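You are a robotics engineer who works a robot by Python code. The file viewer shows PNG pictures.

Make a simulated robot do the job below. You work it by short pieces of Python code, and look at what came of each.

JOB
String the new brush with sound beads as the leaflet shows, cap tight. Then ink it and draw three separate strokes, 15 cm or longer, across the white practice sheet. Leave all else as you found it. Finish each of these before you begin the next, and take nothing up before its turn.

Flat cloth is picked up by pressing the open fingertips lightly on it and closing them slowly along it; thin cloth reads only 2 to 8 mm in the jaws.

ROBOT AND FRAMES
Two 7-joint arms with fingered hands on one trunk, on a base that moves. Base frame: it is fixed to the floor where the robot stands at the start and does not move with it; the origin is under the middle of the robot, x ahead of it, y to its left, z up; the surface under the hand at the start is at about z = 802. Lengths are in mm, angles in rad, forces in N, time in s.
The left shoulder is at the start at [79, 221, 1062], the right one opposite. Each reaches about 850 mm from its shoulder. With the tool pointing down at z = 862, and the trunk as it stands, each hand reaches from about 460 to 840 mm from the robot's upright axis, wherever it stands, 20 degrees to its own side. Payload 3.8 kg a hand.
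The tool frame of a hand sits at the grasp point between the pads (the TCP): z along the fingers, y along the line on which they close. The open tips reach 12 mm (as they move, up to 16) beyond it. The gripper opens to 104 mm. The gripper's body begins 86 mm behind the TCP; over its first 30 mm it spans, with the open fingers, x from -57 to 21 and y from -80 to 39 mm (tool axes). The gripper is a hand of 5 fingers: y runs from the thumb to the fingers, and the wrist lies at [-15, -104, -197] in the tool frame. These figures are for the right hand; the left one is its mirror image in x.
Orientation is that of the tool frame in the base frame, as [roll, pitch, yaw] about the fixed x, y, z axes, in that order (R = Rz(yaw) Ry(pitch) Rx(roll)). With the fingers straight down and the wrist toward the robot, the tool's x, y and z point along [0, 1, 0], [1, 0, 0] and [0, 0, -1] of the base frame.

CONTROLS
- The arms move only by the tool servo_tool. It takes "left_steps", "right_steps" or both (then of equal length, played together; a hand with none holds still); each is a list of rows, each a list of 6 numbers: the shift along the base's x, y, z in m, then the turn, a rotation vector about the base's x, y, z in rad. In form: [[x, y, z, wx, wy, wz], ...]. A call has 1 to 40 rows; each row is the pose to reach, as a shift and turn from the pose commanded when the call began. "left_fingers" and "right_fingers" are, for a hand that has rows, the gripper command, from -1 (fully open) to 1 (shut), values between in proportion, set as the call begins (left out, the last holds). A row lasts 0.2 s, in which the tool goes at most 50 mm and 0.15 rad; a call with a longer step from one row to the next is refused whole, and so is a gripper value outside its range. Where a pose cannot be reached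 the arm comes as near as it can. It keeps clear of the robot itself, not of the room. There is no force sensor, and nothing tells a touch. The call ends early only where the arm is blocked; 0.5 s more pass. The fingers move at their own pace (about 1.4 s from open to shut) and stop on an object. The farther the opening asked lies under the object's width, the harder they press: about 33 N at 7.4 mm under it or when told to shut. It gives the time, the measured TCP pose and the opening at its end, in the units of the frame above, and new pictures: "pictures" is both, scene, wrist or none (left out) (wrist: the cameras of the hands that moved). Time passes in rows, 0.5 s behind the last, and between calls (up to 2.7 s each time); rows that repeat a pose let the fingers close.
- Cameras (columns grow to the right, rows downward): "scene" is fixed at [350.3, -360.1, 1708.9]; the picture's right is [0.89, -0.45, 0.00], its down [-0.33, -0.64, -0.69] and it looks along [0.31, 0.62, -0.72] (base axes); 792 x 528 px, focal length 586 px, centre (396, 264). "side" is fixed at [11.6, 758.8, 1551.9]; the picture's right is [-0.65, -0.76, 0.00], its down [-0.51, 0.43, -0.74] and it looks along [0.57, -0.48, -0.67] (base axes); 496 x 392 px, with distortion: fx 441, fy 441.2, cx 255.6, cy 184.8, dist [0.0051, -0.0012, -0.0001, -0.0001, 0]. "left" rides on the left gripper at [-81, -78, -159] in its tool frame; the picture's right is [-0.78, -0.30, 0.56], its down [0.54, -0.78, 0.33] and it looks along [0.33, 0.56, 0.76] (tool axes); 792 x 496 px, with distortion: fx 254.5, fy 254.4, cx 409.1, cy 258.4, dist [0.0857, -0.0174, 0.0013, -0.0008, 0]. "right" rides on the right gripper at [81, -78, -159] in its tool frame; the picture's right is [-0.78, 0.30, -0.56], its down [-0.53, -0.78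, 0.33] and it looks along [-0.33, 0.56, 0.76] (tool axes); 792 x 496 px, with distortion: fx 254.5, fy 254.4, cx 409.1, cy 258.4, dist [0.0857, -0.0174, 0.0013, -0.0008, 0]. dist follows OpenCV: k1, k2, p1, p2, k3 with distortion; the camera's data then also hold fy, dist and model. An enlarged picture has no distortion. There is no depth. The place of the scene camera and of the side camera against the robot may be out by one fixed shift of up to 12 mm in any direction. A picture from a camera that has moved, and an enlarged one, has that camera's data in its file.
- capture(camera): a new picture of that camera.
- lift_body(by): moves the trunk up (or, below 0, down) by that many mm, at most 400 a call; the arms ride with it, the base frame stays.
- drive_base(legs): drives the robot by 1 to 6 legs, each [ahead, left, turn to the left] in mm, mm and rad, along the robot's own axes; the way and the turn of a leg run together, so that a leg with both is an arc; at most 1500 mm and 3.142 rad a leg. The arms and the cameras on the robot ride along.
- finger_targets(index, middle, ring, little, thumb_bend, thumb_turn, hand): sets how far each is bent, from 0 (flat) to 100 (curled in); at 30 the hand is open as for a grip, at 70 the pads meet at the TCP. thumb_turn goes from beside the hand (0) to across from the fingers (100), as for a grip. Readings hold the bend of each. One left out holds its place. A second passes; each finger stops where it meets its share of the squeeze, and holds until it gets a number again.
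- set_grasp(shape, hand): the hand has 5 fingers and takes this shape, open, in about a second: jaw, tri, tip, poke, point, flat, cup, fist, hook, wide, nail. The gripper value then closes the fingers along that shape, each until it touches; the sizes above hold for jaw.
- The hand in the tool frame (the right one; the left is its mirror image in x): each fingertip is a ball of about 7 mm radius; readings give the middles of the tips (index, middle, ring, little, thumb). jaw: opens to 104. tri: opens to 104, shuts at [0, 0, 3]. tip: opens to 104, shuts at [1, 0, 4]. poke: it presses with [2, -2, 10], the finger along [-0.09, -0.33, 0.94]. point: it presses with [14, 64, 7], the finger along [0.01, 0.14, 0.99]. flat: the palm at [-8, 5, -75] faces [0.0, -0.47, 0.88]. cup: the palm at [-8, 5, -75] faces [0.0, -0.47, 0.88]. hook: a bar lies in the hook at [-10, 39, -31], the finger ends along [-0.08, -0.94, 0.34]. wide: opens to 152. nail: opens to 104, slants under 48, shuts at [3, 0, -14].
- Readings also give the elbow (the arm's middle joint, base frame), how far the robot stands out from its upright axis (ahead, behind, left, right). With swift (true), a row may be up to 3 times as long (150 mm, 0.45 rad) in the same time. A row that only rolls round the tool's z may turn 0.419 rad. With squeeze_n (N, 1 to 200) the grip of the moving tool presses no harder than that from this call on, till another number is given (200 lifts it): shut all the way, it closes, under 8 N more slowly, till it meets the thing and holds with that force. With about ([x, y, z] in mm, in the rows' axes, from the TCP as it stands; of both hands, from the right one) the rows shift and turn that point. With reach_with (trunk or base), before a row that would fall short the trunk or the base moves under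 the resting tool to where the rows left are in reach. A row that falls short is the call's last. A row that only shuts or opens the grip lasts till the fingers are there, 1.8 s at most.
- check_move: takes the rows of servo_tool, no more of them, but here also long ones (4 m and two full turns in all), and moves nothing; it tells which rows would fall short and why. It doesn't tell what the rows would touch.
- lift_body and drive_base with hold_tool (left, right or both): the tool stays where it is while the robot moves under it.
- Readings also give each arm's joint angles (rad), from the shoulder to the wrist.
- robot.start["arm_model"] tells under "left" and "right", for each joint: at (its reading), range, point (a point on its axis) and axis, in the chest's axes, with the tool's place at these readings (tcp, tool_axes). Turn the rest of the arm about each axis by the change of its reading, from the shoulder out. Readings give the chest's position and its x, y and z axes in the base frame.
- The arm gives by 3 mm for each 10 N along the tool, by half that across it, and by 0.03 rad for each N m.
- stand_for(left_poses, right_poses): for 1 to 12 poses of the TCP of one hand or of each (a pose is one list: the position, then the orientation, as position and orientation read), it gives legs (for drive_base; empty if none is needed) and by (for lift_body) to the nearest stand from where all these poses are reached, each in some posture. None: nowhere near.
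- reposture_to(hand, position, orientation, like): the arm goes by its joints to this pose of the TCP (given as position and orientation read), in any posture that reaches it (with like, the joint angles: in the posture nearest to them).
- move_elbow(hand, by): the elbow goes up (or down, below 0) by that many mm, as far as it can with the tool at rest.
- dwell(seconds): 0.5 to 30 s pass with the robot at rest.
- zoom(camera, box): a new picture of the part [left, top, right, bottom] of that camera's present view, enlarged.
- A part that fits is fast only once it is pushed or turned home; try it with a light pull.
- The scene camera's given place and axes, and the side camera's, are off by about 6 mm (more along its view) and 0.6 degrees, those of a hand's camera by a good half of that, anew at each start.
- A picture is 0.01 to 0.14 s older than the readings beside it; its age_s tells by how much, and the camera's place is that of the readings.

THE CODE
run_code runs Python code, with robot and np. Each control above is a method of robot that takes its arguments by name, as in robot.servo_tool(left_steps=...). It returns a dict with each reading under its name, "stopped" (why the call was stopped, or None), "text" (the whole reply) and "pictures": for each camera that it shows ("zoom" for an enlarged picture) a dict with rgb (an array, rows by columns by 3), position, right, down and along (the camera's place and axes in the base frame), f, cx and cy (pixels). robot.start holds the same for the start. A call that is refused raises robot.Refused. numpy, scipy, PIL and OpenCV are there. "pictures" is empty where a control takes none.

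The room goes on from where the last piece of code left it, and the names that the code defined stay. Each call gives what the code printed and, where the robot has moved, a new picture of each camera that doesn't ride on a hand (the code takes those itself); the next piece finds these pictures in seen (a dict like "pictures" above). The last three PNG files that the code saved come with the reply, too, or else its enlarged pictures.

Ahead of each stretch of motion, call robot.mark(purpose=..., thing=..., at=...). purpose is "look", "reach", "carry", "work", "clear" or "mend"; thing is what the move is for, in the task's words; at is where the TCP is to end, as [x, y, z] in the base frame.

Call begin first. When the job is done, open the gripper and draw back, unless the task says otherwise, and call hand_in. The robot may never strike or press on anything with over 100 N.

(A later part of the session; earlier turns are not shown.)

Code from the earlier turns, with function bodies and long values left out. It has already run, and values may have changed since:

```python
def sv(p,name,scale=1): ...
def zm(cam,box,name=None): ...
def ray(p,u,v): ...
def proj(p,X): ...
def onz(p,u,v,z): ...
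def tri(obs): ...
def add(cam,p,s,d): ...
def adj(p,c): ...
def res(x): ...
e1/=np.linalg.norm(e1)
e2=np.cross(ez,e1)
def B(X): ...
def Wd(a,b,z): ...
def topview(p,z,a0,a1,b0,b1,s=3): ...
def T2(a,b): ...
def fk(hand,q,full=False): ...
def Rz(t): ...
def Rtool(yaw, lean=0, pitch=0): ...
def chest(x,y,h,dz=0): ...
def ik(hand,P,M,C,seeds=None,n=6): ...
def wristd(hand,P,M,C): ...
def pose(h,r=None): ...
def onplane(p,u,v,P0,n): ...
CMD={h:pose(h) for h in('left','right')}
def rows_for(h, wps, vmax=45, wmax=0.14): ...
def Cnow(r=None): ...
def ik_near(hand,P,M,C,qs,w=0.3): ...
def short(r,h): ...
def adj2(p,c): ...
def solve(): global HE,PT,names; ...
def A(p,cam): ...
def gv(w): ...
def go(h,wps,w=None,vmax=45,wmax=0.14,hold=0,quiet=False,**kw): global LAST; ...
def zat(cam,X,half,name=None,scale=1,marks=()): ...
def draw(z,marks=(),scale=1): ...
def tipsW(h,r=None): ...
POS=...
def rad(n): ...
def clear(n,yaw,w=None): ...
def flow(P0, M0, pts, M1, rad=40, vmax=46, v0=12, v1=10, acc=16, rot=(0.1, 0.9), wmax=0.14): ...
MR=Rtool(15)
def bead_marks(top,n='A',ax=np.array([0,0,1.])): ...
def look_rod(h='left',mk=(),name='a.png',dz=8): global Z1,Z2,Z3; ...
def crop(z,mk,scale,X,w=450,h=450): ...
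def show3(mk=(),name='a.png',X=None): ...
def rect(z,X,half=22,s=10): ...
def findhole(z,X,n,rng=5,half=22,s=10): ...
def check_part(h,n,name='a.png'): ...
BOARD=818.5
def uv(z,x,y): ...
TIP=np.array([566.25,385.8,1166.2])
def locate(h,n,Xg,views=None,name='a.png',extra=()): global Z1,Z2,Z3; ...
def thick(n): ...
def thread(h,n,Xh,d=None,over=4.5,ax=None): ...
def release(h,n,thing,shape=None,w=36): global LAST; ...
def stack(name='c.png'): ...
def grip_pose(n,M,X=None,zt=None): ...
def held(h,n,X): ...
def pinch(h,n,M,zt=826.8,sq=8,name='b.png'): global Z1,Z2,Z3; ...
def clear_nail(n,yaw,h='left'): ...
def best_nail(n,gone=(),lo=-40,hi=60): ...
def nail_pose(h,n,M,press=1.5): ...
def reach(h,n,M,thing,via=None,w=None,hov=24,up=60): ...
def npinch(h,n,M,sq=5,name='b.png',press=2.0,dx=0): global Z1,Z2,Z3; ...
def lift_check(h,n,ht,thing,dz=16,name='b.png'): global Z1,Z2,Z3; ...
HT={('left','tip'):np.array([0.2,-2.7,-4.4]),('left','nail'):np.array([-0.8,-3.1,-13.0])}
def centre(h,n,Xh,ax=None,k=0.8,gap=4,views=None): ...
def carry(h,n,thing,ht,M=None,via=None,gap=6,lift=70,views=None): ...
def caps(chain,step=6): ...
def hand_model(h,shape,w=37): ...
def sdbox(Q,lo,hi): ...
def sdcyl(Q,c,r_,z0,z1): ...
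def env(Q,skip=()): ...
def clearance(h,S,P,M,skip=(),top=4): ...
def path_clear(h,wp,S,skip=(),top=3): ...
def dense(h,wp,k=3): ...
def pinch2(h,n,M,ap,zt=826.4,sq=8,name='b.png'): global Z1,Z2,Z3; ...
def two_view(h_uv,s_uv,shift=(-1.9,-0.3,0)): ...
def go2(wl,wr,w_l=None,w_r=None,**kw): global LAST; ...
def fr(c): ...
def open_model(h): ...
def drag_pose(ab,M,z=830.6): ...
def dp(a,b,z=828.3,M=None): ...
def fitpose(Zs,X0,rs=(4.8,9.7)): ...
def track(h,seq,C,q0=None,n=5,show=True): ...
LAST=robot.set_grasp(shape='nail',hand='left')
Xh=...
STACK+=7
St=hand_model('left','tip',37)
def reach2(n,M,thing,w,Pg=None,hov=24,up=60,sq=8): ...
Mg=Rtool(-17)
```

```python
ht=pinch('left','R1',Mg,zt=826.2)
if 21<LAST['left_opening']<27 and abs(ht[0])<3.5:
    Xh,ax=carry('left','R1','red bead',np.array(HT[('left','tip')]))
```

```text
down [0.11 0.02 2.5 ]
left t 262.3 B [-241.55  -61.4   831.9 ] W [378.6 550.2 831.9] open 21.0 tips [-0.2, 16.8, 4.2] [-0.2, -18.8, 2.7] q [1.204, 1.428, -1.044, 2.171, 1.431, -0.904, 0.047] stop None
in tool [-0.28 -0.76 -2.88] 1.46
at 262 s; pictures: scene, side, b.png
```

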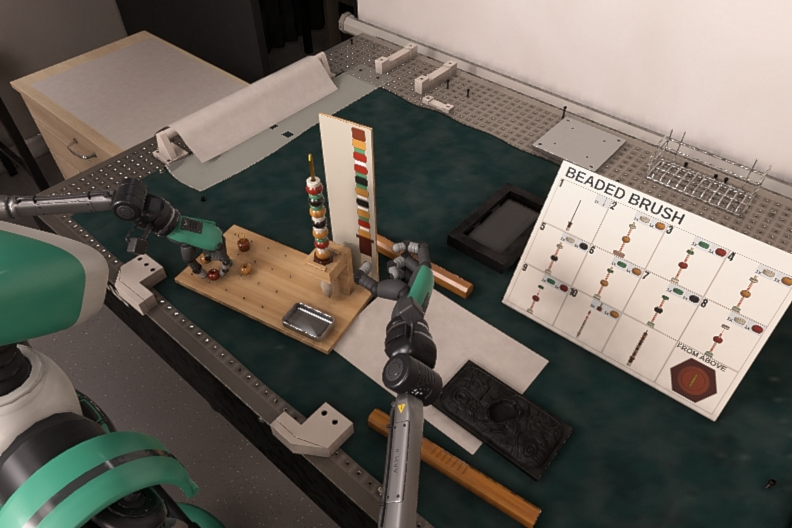

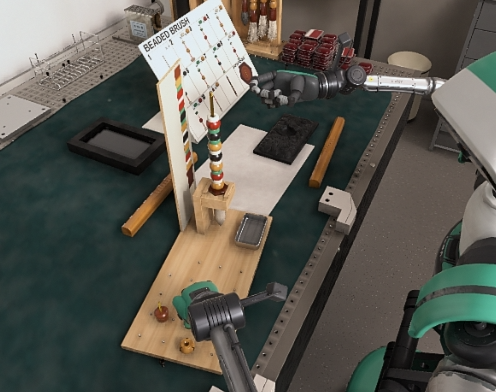

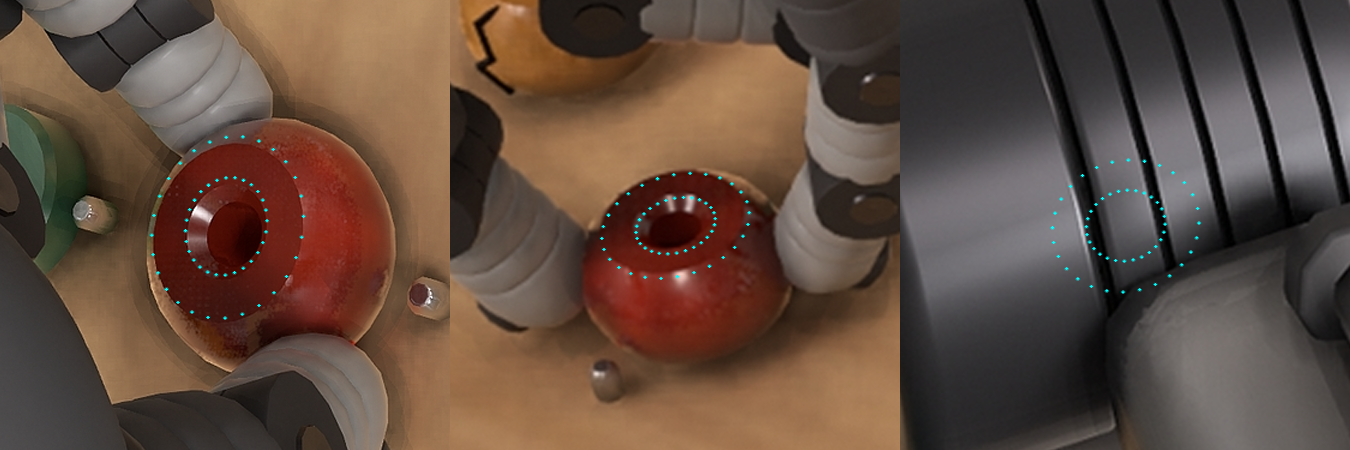

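```python
Xh,ax=carry('left','R1','red bead',np.array([0.4,-2.3,-3.5]))
```

```text
left t 265.8 B [   1.29    0.81 1187.3 ] W [ 567.5  385.4 1187.3] open 21.0 tips [-0.2, 16.8, 4.2] [-0.2, -18.8, 2.7] q [2.225, 0.215, -1.136, 1.141, 1.25, -1.758, 0.742] stop None
hole-tip [-1.07 -0.57 22.76] [0.03, 0.03] all [-0.43 -0.57 22.8 ] [1.01, 0.62, 0.49] tool [ 0.43 -2.29 -1.66] axis [0. 0. 1.] arm err [-1.08 -0.61  2.2 ]
at 266 s; pictures: scene, side, a.png
```

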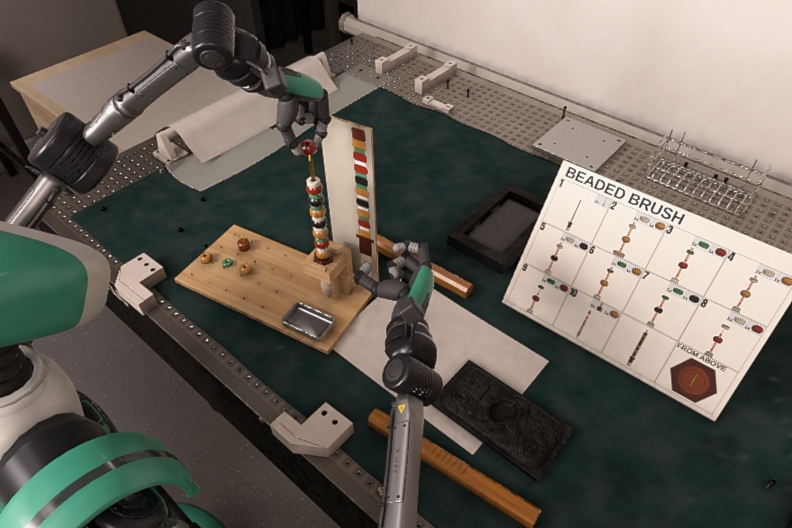

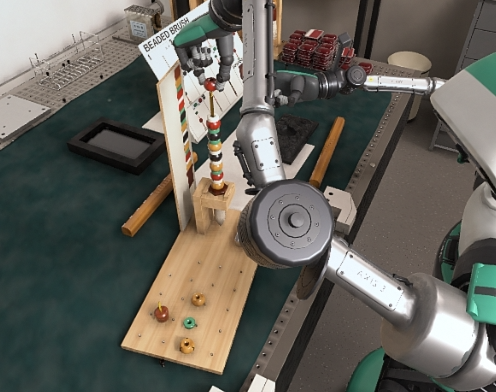

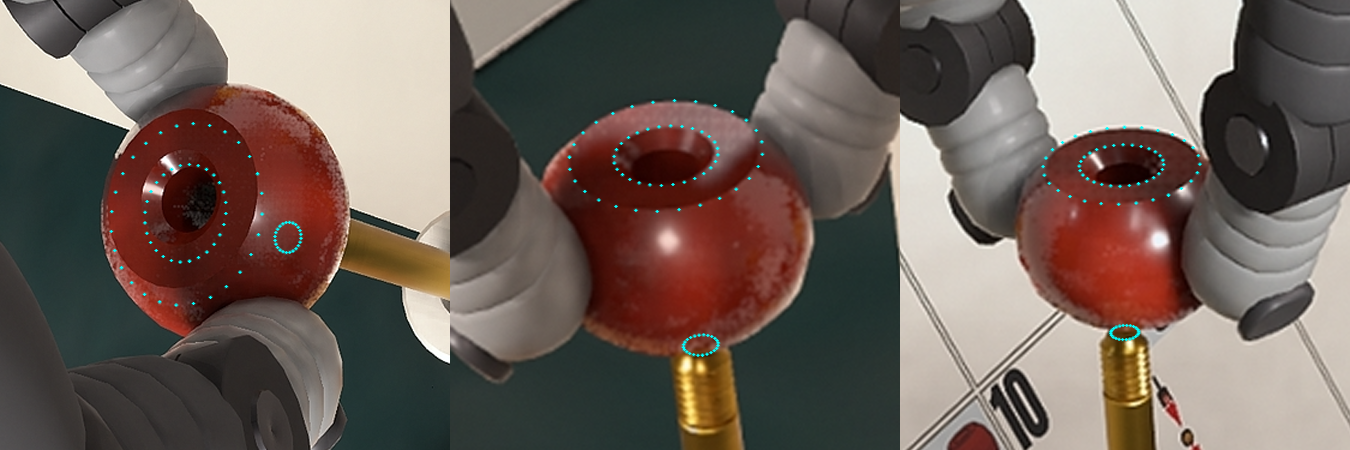

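```python
thread('left','R1',Xh,d=(TIP-Xh)[:2]-[0.5,0],over=3)
sav=POS.pop('R1'); Sn=hand_model('left','nail',31)
for yw in range(-20,60,4): M=Rtool(yw); print(yw,clear_nail('G2',yw),clearance('left',Sn,nail_pose('left','G2',M,4),M,skip=('G2',),top=3))
POS['R1']=sav
zat('scene',(POS['G2']+POS['cap'])/2,35,'b.png'); zat('side',(POS['G2']+POS['cap'])/2,35,'c.png');
```

```text
left t 267.8 B [   2.66    1.93 1162.3 ] W [ 569.2  384.9 1162.3] open 21.0 tips [-0.2, 16.8, 4.2] [-0.2, -18.8, 2.7] q [2.168, 0.251, -1.141, 1.232, 1.23, -1.738, 0.785] stop None
-20 (np.float64(-7.310367661420246), 'IP') [(-7.6, 'thumb', 'Ac'), (-7.4, 'curl', 'cap'), (6.3, 'index', 'A1')]
-16 (np.float64(-4.24200789918736), 'IP') [(-7.9, 'curl', 'cap'), (-4.3, 'thumb', 'Ac'), (9.1, 'palm', 'cap')]
-12 (np.float64(-1.1721050651420626), 'IP') [(-7.6, 'curl', 'cap'), (-1.0, 'thumb', 'Ac'), (9.9, 'palm', 'cap')]
-8 (np.float64(1.8866042403334546), 'IP') [(-6.6, 'curl', 'cap'), (2.2, 'thumb', 'Ac'), (10.6, 'palm', 'cap')]
-4 (np.float64(2.4133038934691493), 'thumb') [(-5.1, 'curl', 'cap'), (5.3, 'thumb', 'Ac'), (10.6, 'index', 'cap')]
0 (np.float64(1.411978187399284), 'thumb') [(-3.1, 'curl', 'cap'), (7.5, 'index', 'cap'), (8.4, 'thumb', 'Ac')]
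4 (np.float64(0.4031114080581455), 'thumb') [(-1.5, 'curl', 'cap'), (4.3, 'index', 'cap'), (10.8, 'curl', 'board')]
8 (np.float64(-0.6101090755751688), 'thumb') [(-1.9, 'curl', 'cap'), (0.9, 'index', 'cap'), (10.8, 'curl', 'board')]
12 (np.float64(-1.6234734000417843), 'thumb') [(-2.5, 'index', 'cap'), (-1.9, 'curl', 'cap'), (10.1, 'curl', 'Ac')]
16 (np.float64(-4.115159477895574), 'DIP') [(-5.9, 'index', 'cap'), (-1.4, 'curl', 'cap'), (8.8, 'curl', 'Ac')]
20 (np.float64(-6.6979396610749085), 'DIP') [(-9.2, 'index', 'cap'), (-0.6, 'curl', 'cap'), (7.7, 'curl', 'Ac')]
24 (np.float64(-8.914838515984126), 'DIP') [(-12.4, 'index', 'cap'), (0.6, 'curl', 'cap'), (6.7, 'curl', 'Ac')]
28 (np.float64(-10.541642651960816), 'DIP') [(-15.0, 'index', 'cap'), (2.1, 'curl', 'cap'), (6.0, 'curl', 'Ac')]
32 (np.float64(-11.301518043632576), 'DIP') [(-16.5, 'index', 'cap'), (3.8, 'curl', 'cap'), (5.4, 'curl', 'Ac')]
36 (np.float64(-11.012602599556434), 'DIP') [(-15.9, 'index', 'cap'), (5.1, 'curl', 'Ac'), (5.7, 'curl', 'cap')]
40 (np.float64(-9.748933233407527), 'DIP') [(-13.7, 'index', 'cap'), (4.9, 'curl', 'Ac'), (7.8, 'curl', 'cap')]
44 (np.float64(-7.769303947944097), 'DIP') [(-10.7, 'index', 'cap'), (4.9, 'curl', 'Ac'), (10.0, 'curl', 'cap')]
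48 (np.float64(-6.107656965294437), 'thumb') [(-7.4, 'index', 'cap'), (4.5, 'curl', 'Ac'), (10.8, 'curl', 'board')]
52 (np.float64(-5.284195187392035), 'thumb') [(-4.1, 'index', 'cap'), (4.2, 'curl', 'Ac'), (10.8, 'curl', 'board')]
56 (np.float64(-4.363130000265778), 'thumb') [(-1.0, 'index', 'cap'), (3.7, 'curl', 'Ac'), (10.8, 'curl', 'board')]
at 268 s; pictures: scene, side, a.png, b.png, c.png
```

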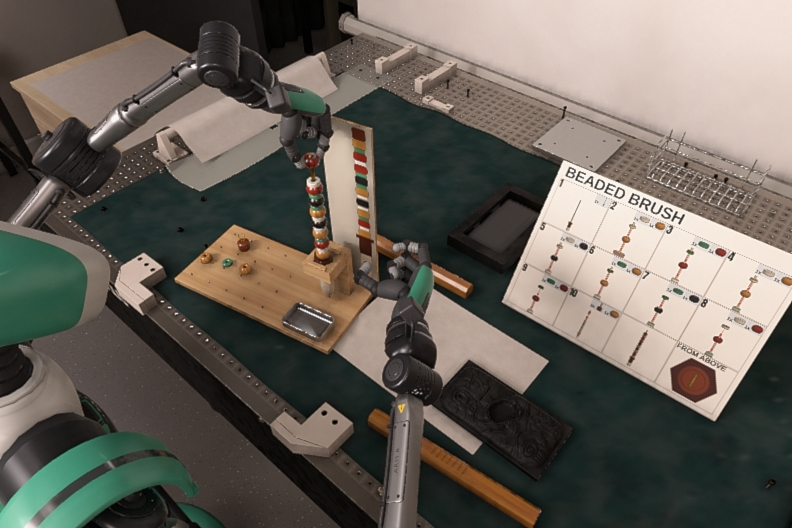

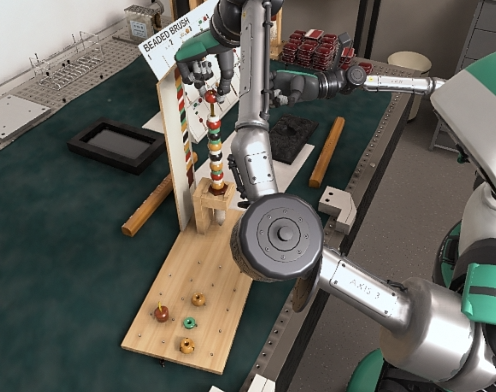

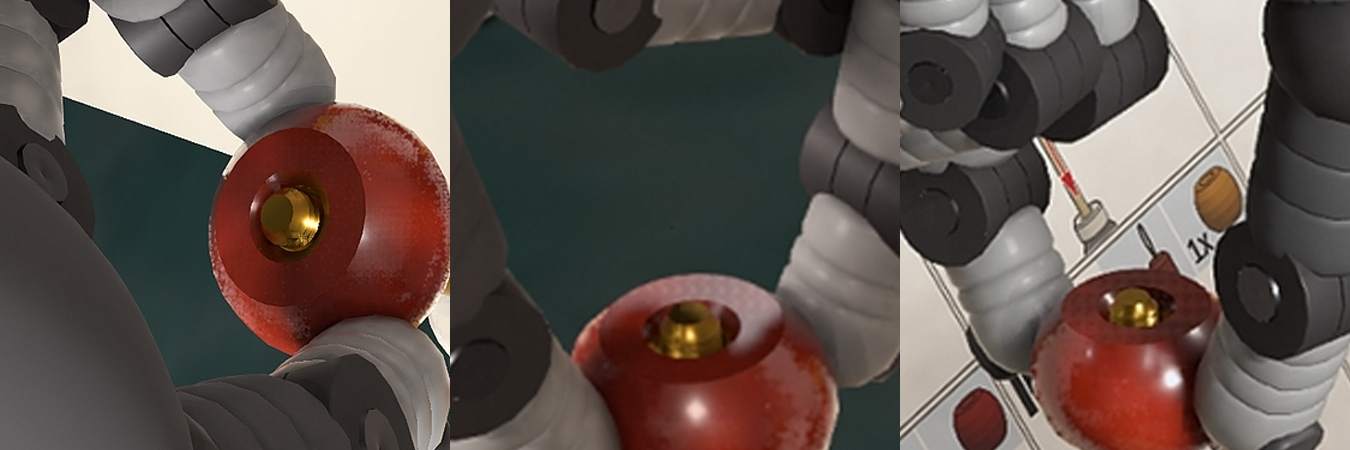

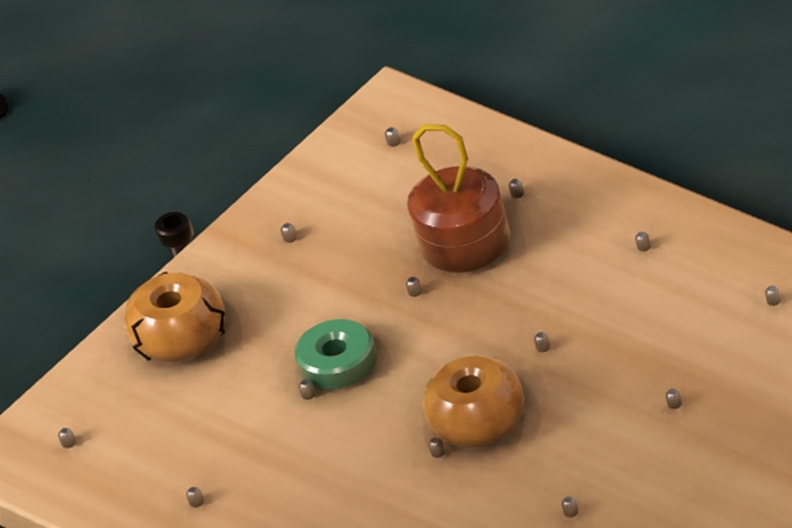

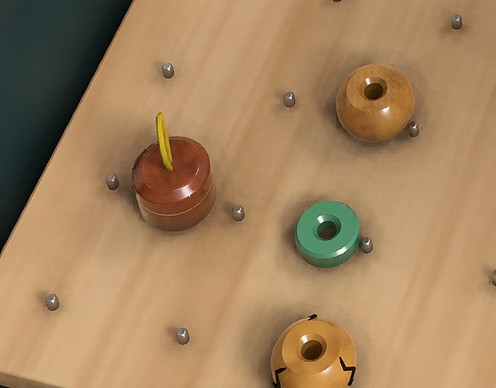

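```python
release('left','R1','red bead','nail'); STACK+=16.4; stack('c.png')
def env(Q,skip=()):
    D={'post':sdbox(Q,(-29.3,31,800),(30,45.7,936)),'block':sdbox(Q,(-29.3,-27.3,908.5),(30,45.7,941)),'card':sdbox(Q,(-35,78.3,800),(64.7,84,1187)),
       'stack':sdcyl(Q,(0,0),13.3,940,STACK),'rod':sdcyl(Q,(0,0),3,940,1166),'hair':sdcyl(Q,(0,0),12.5,836,910),'tray':sdbox(Q,(-42.5,-98,800),(45,-45,835))}
    for n in POS:
        if n in skip: continue
        c=B(POS[n]); D[n]=sdcyl(Q,c[:2],rad(n)-(0 if n[0] in 'GW' else 0.5),800,c[2])
        if n=='cap': D['loop']=sdbox(Q,(c[0]-8,c[1]-2.5,c[2]),(c[0]+8,c[1]+2.5,864))
    return D
Mg=Rtool(2); print(clearance('left',Sn,nail_pose('left','G2',Mg,4),Mg,skip=('G2',),top=5))
if reach2('G2',Mg,'green spacer',31,sq=8): X1,X2=check_part('left','G2')
```

```text
[(1.6, 'curl', 'cap'), (3.9, 'curl', 'loop'), (6.5, 'index', 'cap'), (9.9, 'thumb', 'Ac'), (10.6, 'index', 'loop')]
13 [(8.8, 38, 'curl', 'loop'), (10.0, 37, 'curl', 'loop'), (11.6, 36, 'curl', 'loop')] [(14.7, 0, 'index', 'card'), (14.9, 1, 'index', 'card'), (15.2, 2, 'index', 'card')]
left t 273.3 B [-244.16  -17.73  833.8 ] W [413.1 577.1 833.8] open 31.2 tips [-2.1, 23.3, -14.3] [-2.1, -22.8, -14.6] q [1.33, 1.337, -1.152, 2.115, 1.161, -0.995, 0.489] stop None
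G2 hand cam shift [ 0.4 -1.9  0. ] 1.19  scene [-0.5  0.4  0. ] 1.29
at 273 s; pictures: scene, side, c.png, a.png
```

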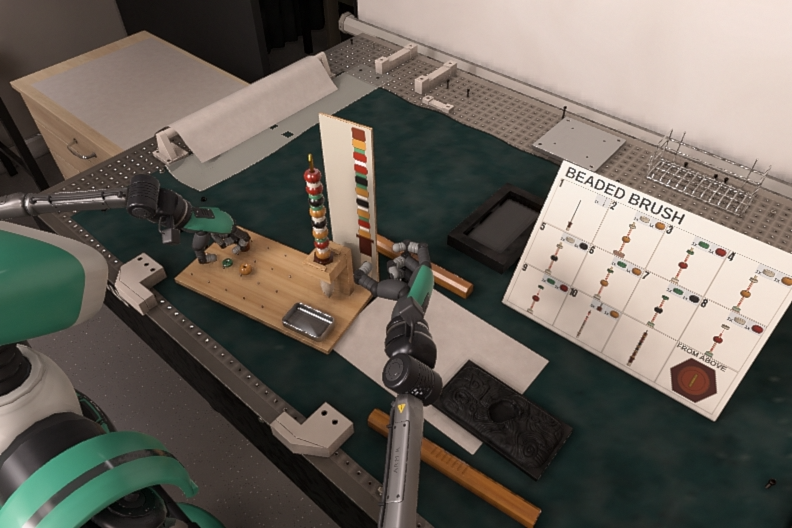

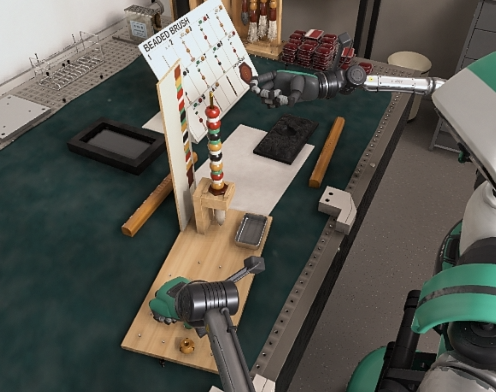

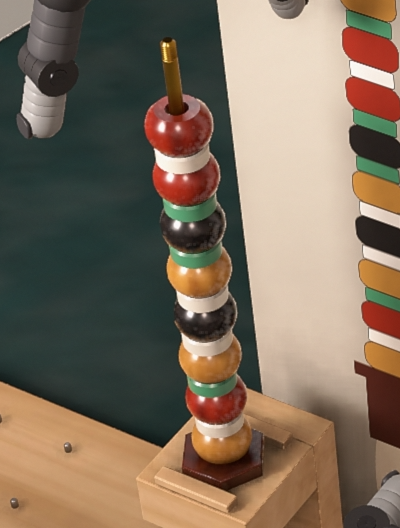

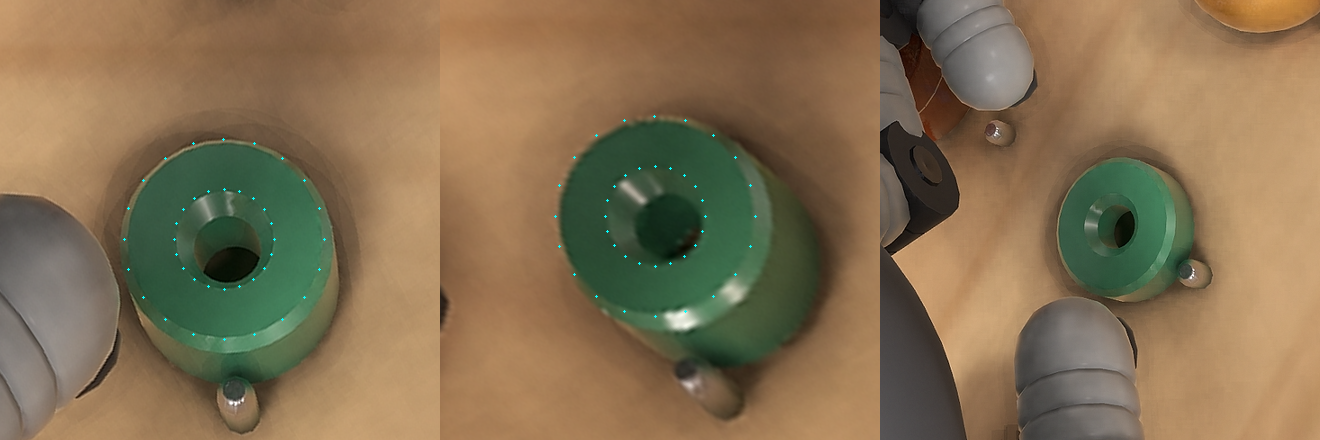

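```python
ht=npinch('left','G2',Mg,press=4,name='a.png')
zat('scene',(POS['G2']+POS['cap'])/2,35,'b.png');
```

```text
down [-0.69  1.11  2.4 ]
left t 275.7 B [-245.7   -17.16  807.6 ] W [412.7 578.7 807.6] open 19.9 tips [-3.1, 15.8, -14.6] [-3.1, -16.4, -16.4] q [1.283, 1.333, -1.175, 2.101, 1.107, -0.937, 0.503] stop None
in tool [ -2.14  -1.9  -17.85] 1.34
at 276 s; pictures: scene, side, a.png, b.png
```

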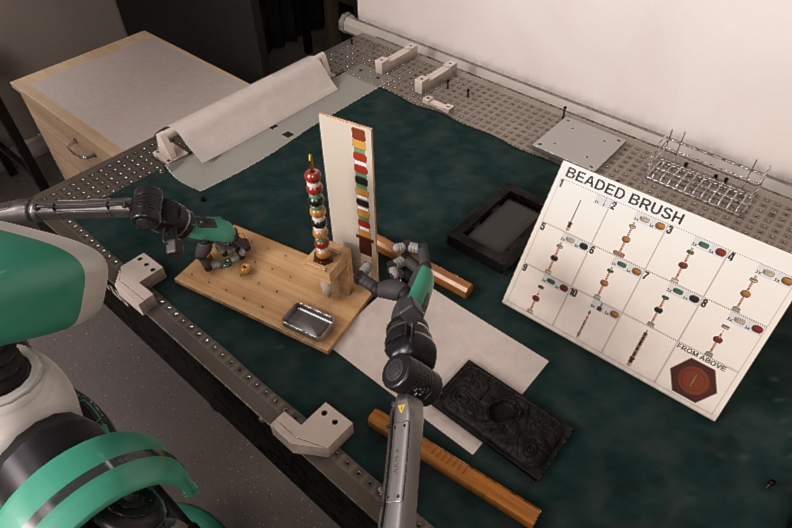

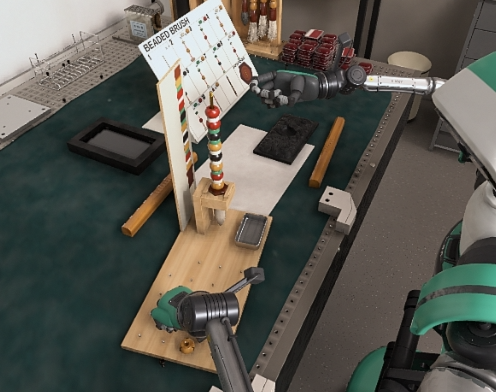

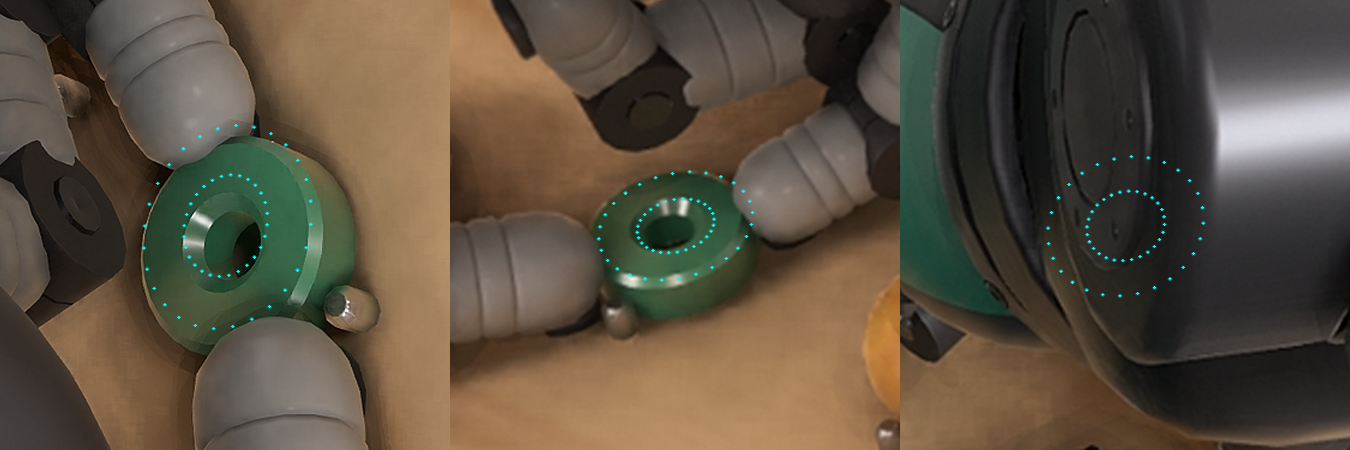

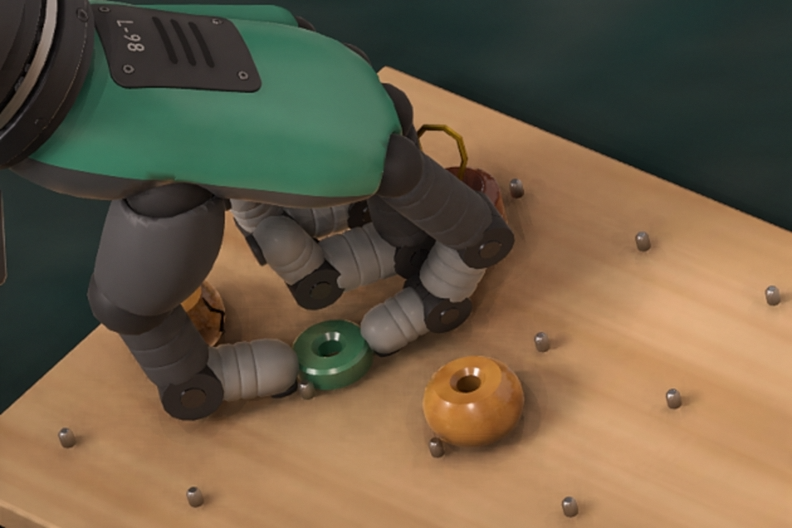

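```python
P0,M0=CMD['left']; htn=np.array([-1.2,-3.3,-14.0])
Ph=TIP+[0,0,6+7]-MR@htn
wp=flow(P0,M0,[P0+[0,0,70],Ph-70*e1-20*e2+[0,0,14],Ph],MR,rad=[50,30],v0=9,v1=3,acc=12)
pc=path_clear('left',dense('left',wp),hand_model('left','nail',19),skip=('G2',),top=5); print(pc)
if pc[0][0]>1: Xh,ax=carry('left','G2','green spacer',htn)
```

```text
[(2.9, 0, 'curl', 'cap'), (3.6, 1, 'curl', 'cap'), (4.9, 2, 'curl', 'cap'), (6.8, 3, 'curl', 'loop'), (7.8, 4, 'curl', 'loop')]
left t 279.0 B [   1.56    4.03 1165.3 ] W [ 570.3  387.  1165.3] open 16.1 tips [-2.7, 14.6, -14.9] [-3.7, -17.2, -14.5] q [2.154, 0.243, -1.121, 1.22, 1.206, -1.749, 0.77] stop None
hole-tip [-0.47 -0.04 11.72] [0.98, 0.98] all [ 1.24 -0.37 11.71] [2.49, 2.45, 0.09] tool [  0.    -4.74 -12.6 ] axis [-0.17 -0.07  0.98] arm err [ 1.17 -0.81  0.1 ]
at 279 s; pictures: scene, side, a.png
```

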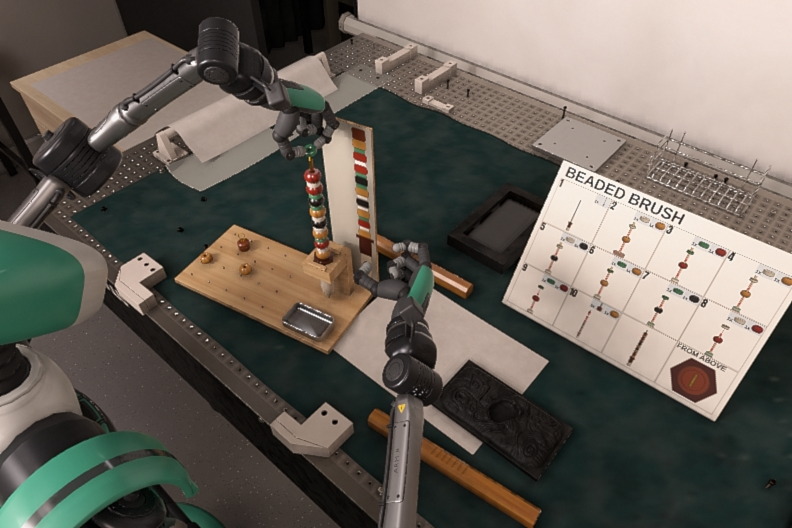

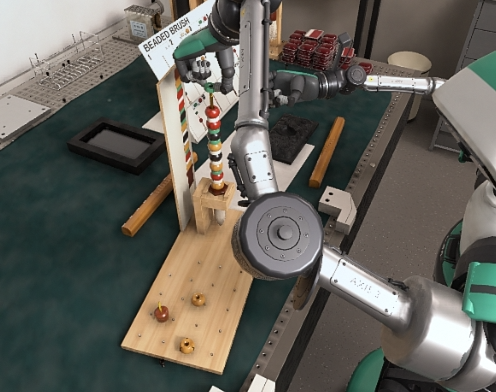

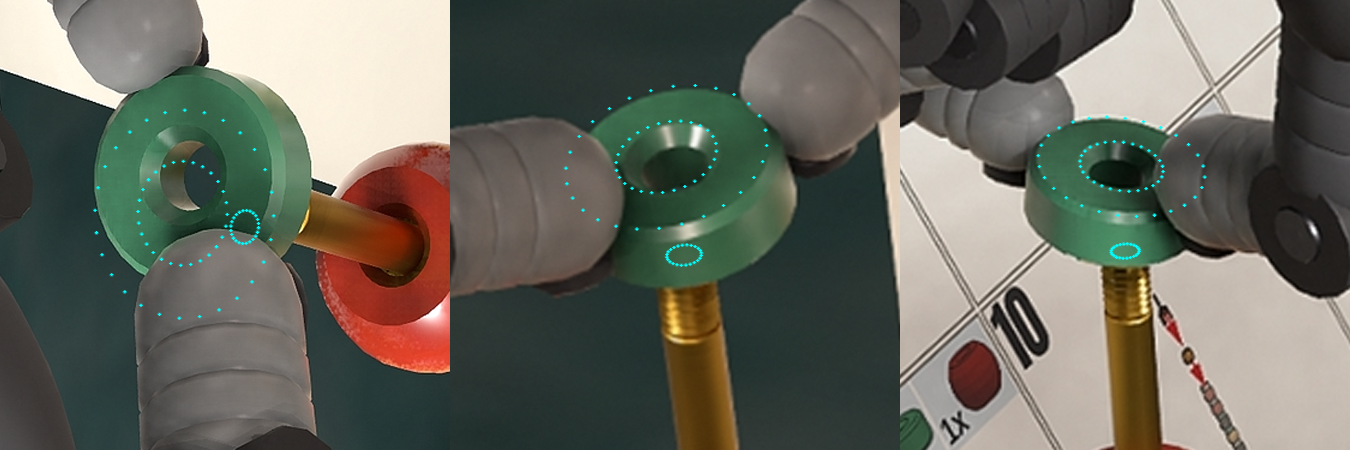

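```python
P0,M=CMD['left']; dxy=np.array([-0.5,-0.6])
go('left',[(P0+np.r_[dxy,-6],M,7),(P0+np.r_[dxy,-11],M,5.5),(P0+np.r_[dxy,-16],M,5.5)])
look_rod('left',dz=0)
```

```text
left t 280.0 B [  -0.34    3.03 1149.  ] W [ 568.4  388.  1149. ] open 16.1 tips [-2.7, 14.6, -14.9] [-3.7, -17.2, -14.5] q [2.117, 0.271, -1.124, 1.286, 1.196, -1.738, 0.799] stop None
at 280 s; pictures: scene, side, a.png
```

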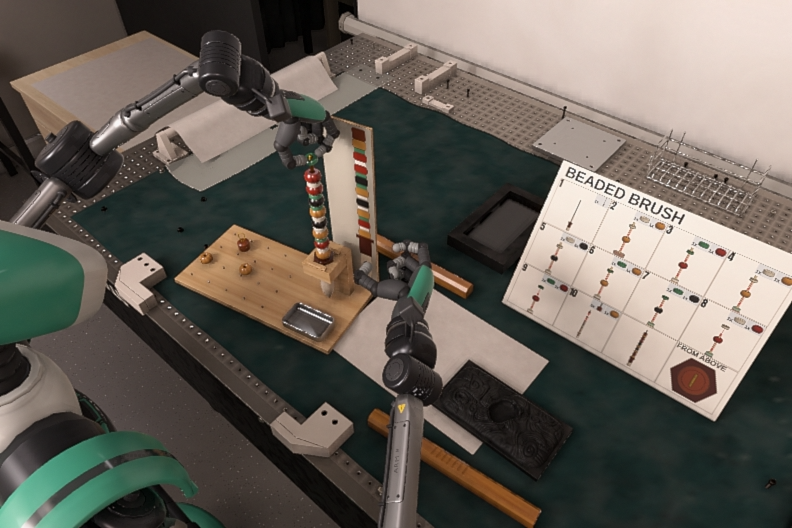

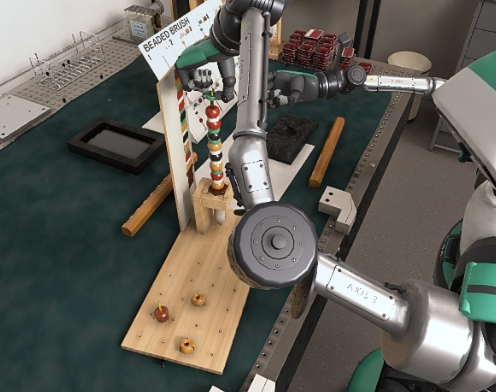

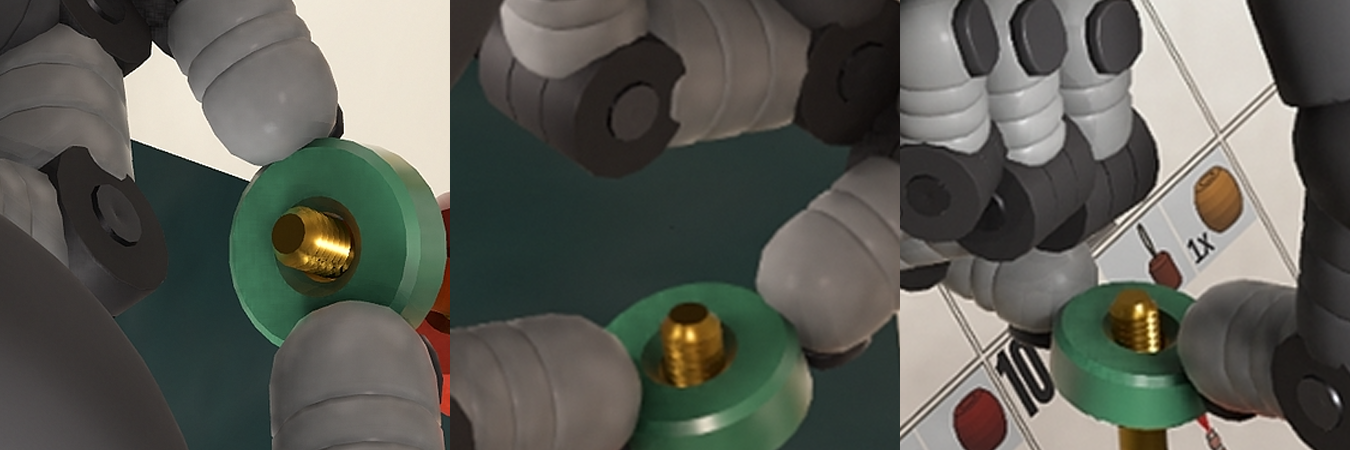

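```python
release('left','G2','green spacer','tip'); STACK+=7; stack('a.png')
print([(y,round(float(clear('A1',y)),1)) for y in range(-40,30,5)])
for yw in (-30,-25,-20,-15,-10,-5,0): M=Rtool(yw); Pg=grip_pose('A1',M); print(yw,clearance('left',St,Pg,M,skip=('A1',)))
z1=zat('scene',POS['A1']-[0,0,8],14); z2=zat('side',POS['A1']-[0,0,8],14)
sv(np.hstack([z1['rgb'][68:460,150:650],z2['rgb']]),'b.png')
```

```text
[(-40, 10.9), (-35, 9.6), (-30, 8.4), (-25, 7.2), (-20, 5.9), (-15, 4.6), (-10, 3.3), (-5, 2.1), (0, 0.8), (5, -0.4), (10, -1.4), (15, -2.4), (20, -3.1), (25, -3.6)]
-30 [(20.0, 'curl', 'loop'), (33.1, 'curl', 'board'), (35.2, 'curl', 'cap'), (36.9, 'thumb', 'Ac')]
-25 [(19.0, 'curl', 'loop'), (33.1, 'curl', 'board'), (33.7, 'curl', 'cap'), (38.5, 'palm', 'loop')]
-20 [(17.7, 'curl', 'loop'), (32.0, 'curl', 'cap'), (33.1, 'curl', 'board'), (36.4, 'palm', 'loop')]
-15 [(16.0, 'curl', 'loop'), (30.5, 'curl', 'cap'), (33.1, 'curl', 'board'), (34.6, 'palm', 'loop')]
-10 [(14.0, 'curl', 'loop'), (29.5, 'curl', 'cap'), (33.1, 'curl', 'board'), (33.2, 'palm', 'loop')]
-5 [(12.9, 'curl', 'loop'), (28.8, 'curl', 'cap'), (32.2, 'palm', 'loop'), (33.1, 'curl', 'board')]
0 [(12.8, 'curl', 'loop'), (28.5, 'curl', 'cap'), (31.7, 'palm', 'loop'), (33.1, 'curl', 'board')]
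Traceback (most recent call last):
  File "code141", line 5, in <module>
    sv(np.hstack([z1['rgb'][68:460,150:650],z2['rgb']]),'b.png')
       ~~~~~~~~~^^^^^^^^^^^^^^^^^^^^^^^^^^^^^^^^^^^^^^^
ValueError: all the input array dimensions except for the concatenation axis must match exactly, but along dimension 0, the array at index 0 has size 392 and the array at index 1 has size 388
at 281 s; pictures: scene, side, a.png
```

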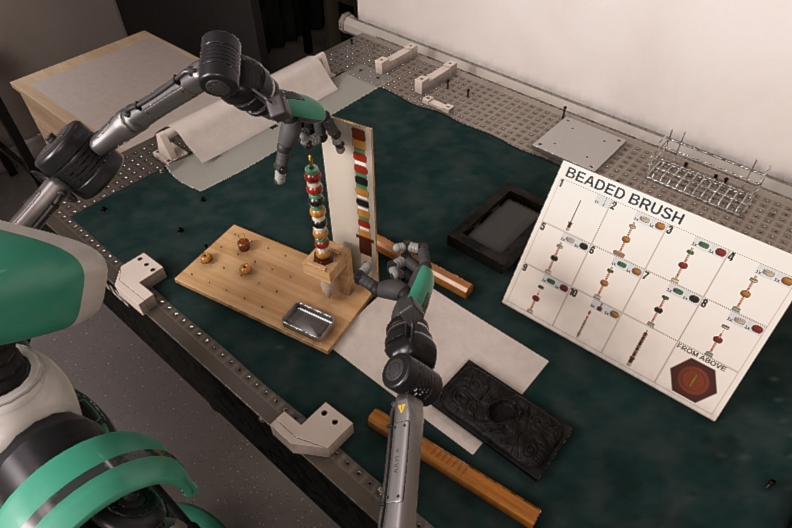

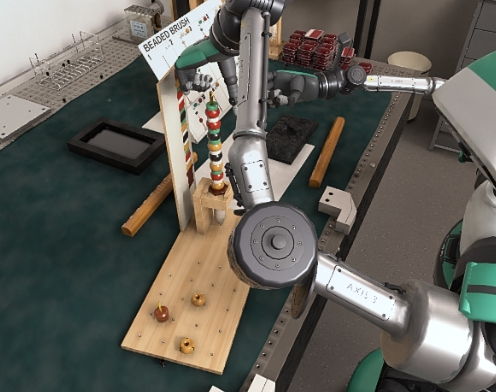

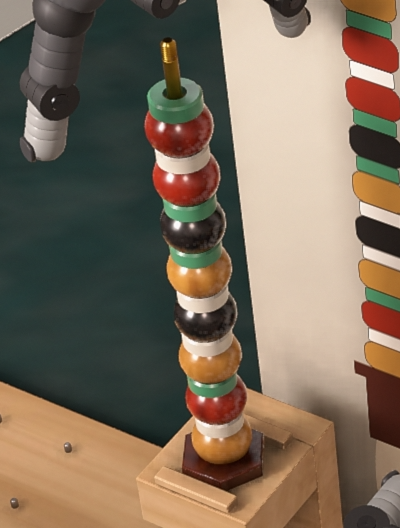

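```python
Mg=Rtool(-14)
if reach2('A1',Mg,'amber bead',37): X1,X2=check_part('left','A1')
```

```text
12 [(9.1, 0, 'curl', 'rod'), (11.5, 1, 'curl', 'rod'), (12.4, 2, 'index', 'stack')] [(9.1, 0, 'curl', 'rod'), (11.5, 1, 'curl', 'rod'), (14.1, 2, 'curl', 'rod')]
left t 284.1 B [-193.95  -17.8   853.6 ] W [441.5 535.7 853.6] open 35.7 tips [0.0, 25.6, 4.2] [-0.1, -25.4, 3.7] q [1.365, 1.185, -1.1, 2.018, 1.34, -1.049, 0.173] stop None
A1 hand cam shift [0.3 0.7 0. ] 1.32  scene [0.3 0.4 0. ] 1.29
at 284 s; pictures: scene, side, a.png
```

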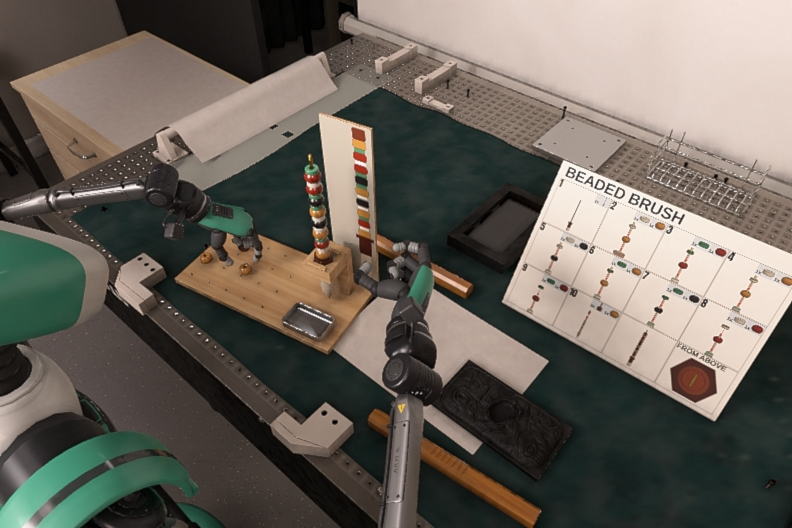

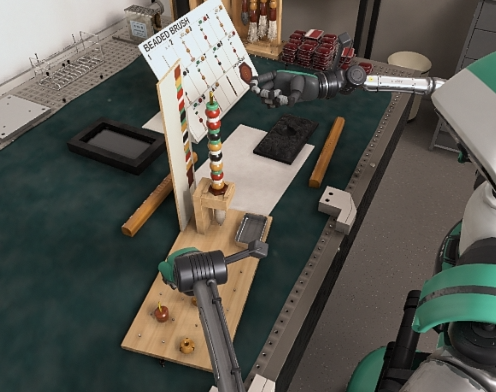

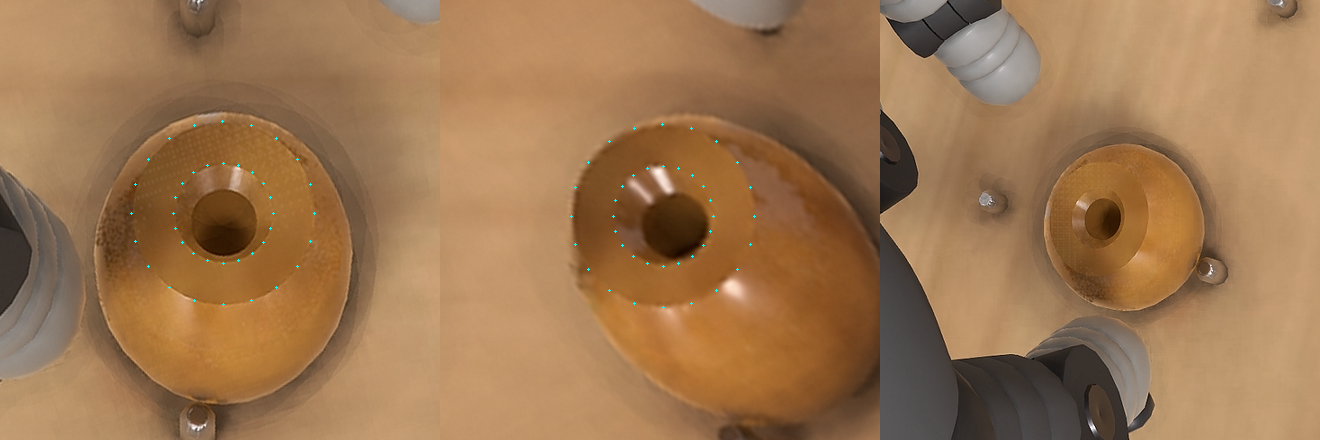

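```python
ht=pinch('left','A1',Mg,zt=826.1)
ft=LAST['left_fingertips']
if 33<ft[0][1]-ft[4][1]<39.5 and abs(ht[0])<3.5:
    Xh,ax=carry('left','A1','amber bead',np.array([0.5,-2.2,-4.0]))
```

```text
down [0.61 0.22 0.6 ]
left t 286.7 B [-193.84  -17.28  829.6 ] W [442.  535.9 829.6] open 24.2 tips [0.4, 16.6, 4.0] [0.0, -20.0, 2.4] q [1.372, 1.192, -1.169, 2.014, 1.309, -0.986, 0.18] stop None
in tool [ 0.66 -2.15 -5.16] 1.29
left t 290.1 B [   2.15    4.71 1184.9 ] W [ 571.2  386.9 1184.9] open 24.8 tips [-0.9, 16.6, 4.1] [0.0, -20.0, 2.4] q [2.194, 0.208, -1.108, 1.143, 1.211, -1.763, 0.738] stop None
hole-tip [ 0.51  0.2  24.14] [0.16, 0.16] all [ 1.24  0.61 24.37] [1.59, 0.94, 0.71] tool [ 0.29 -4.51 -5.45] axis [-0.03  0.    1.  ] arm err [2.7  1.01 0.3 ]
at 290 s; pictures: scene, side, b.png, a.png
```

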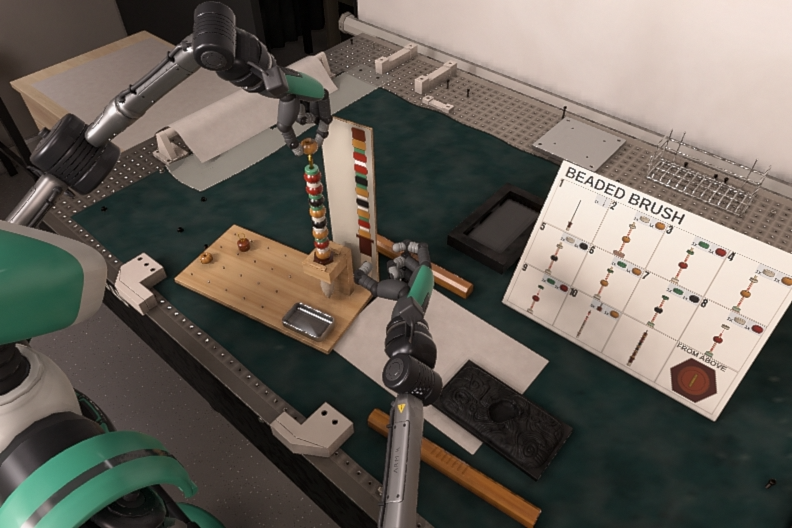

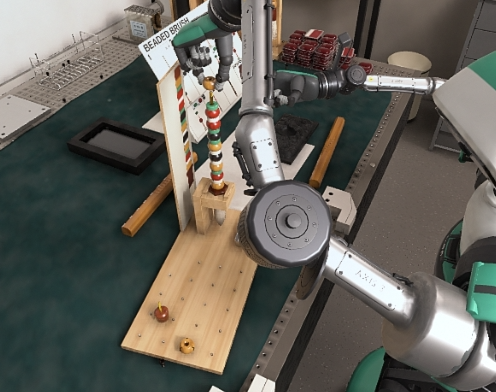

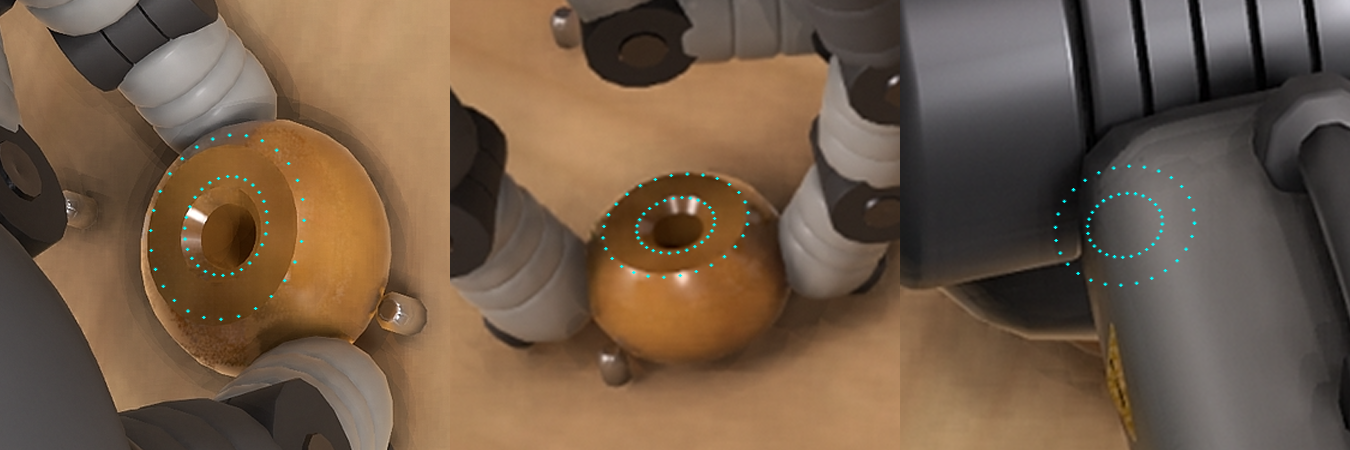

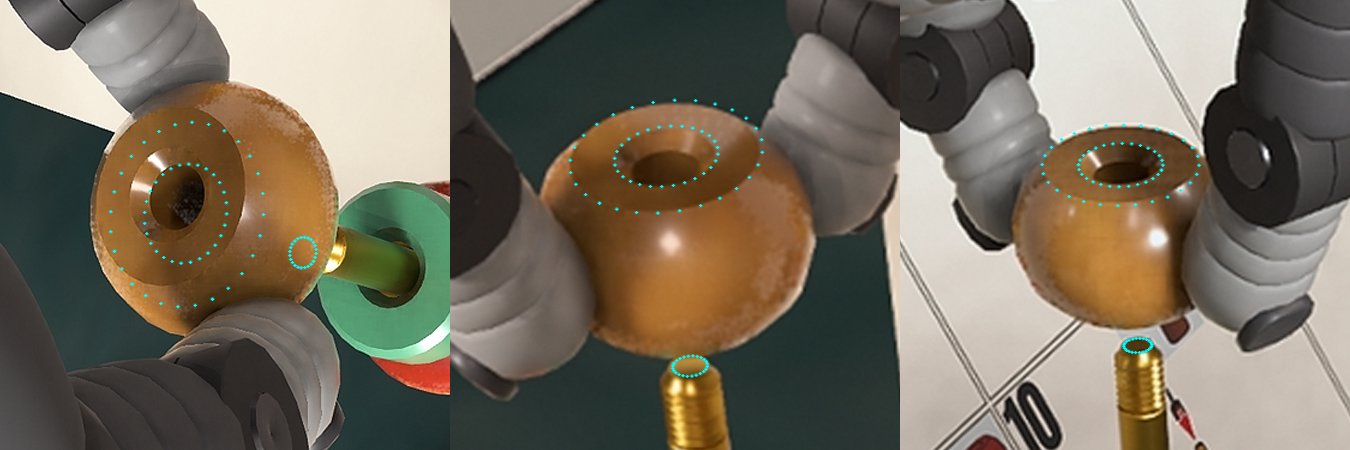

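```python
thread('left','A1',Xh,d=(-1.9,-0.7),over=4)
C0=POS['cap']
ZC1=zat('scene',C0+[0,0,0],20); ZC2=zat('side',C0+[0,0,0],20)
mk=[('ring',np.r_[C0[:2],BOARD],13),('ring',np.r_[C0[:2],836],13),('ring',C0,8)]
sv(draw(ZC1,mk,1.3),'b.png'); sv(draw(ZC2,mk,2),'c.png')
```

```text
left t 291.9 B [   1.84    0.56 1156.2 ] W [ 567.6  384.8 1156.2] open 24.8 tips [-0.9, 16.6, 4.1] [0.0, -20.0, 2.4] q [2.15, 0.267, -1.145, 1.269, 1.223, -1.735, 0.805] stop None
at 292 s; pictures: scene, side, a.png, b.png, c.png
```

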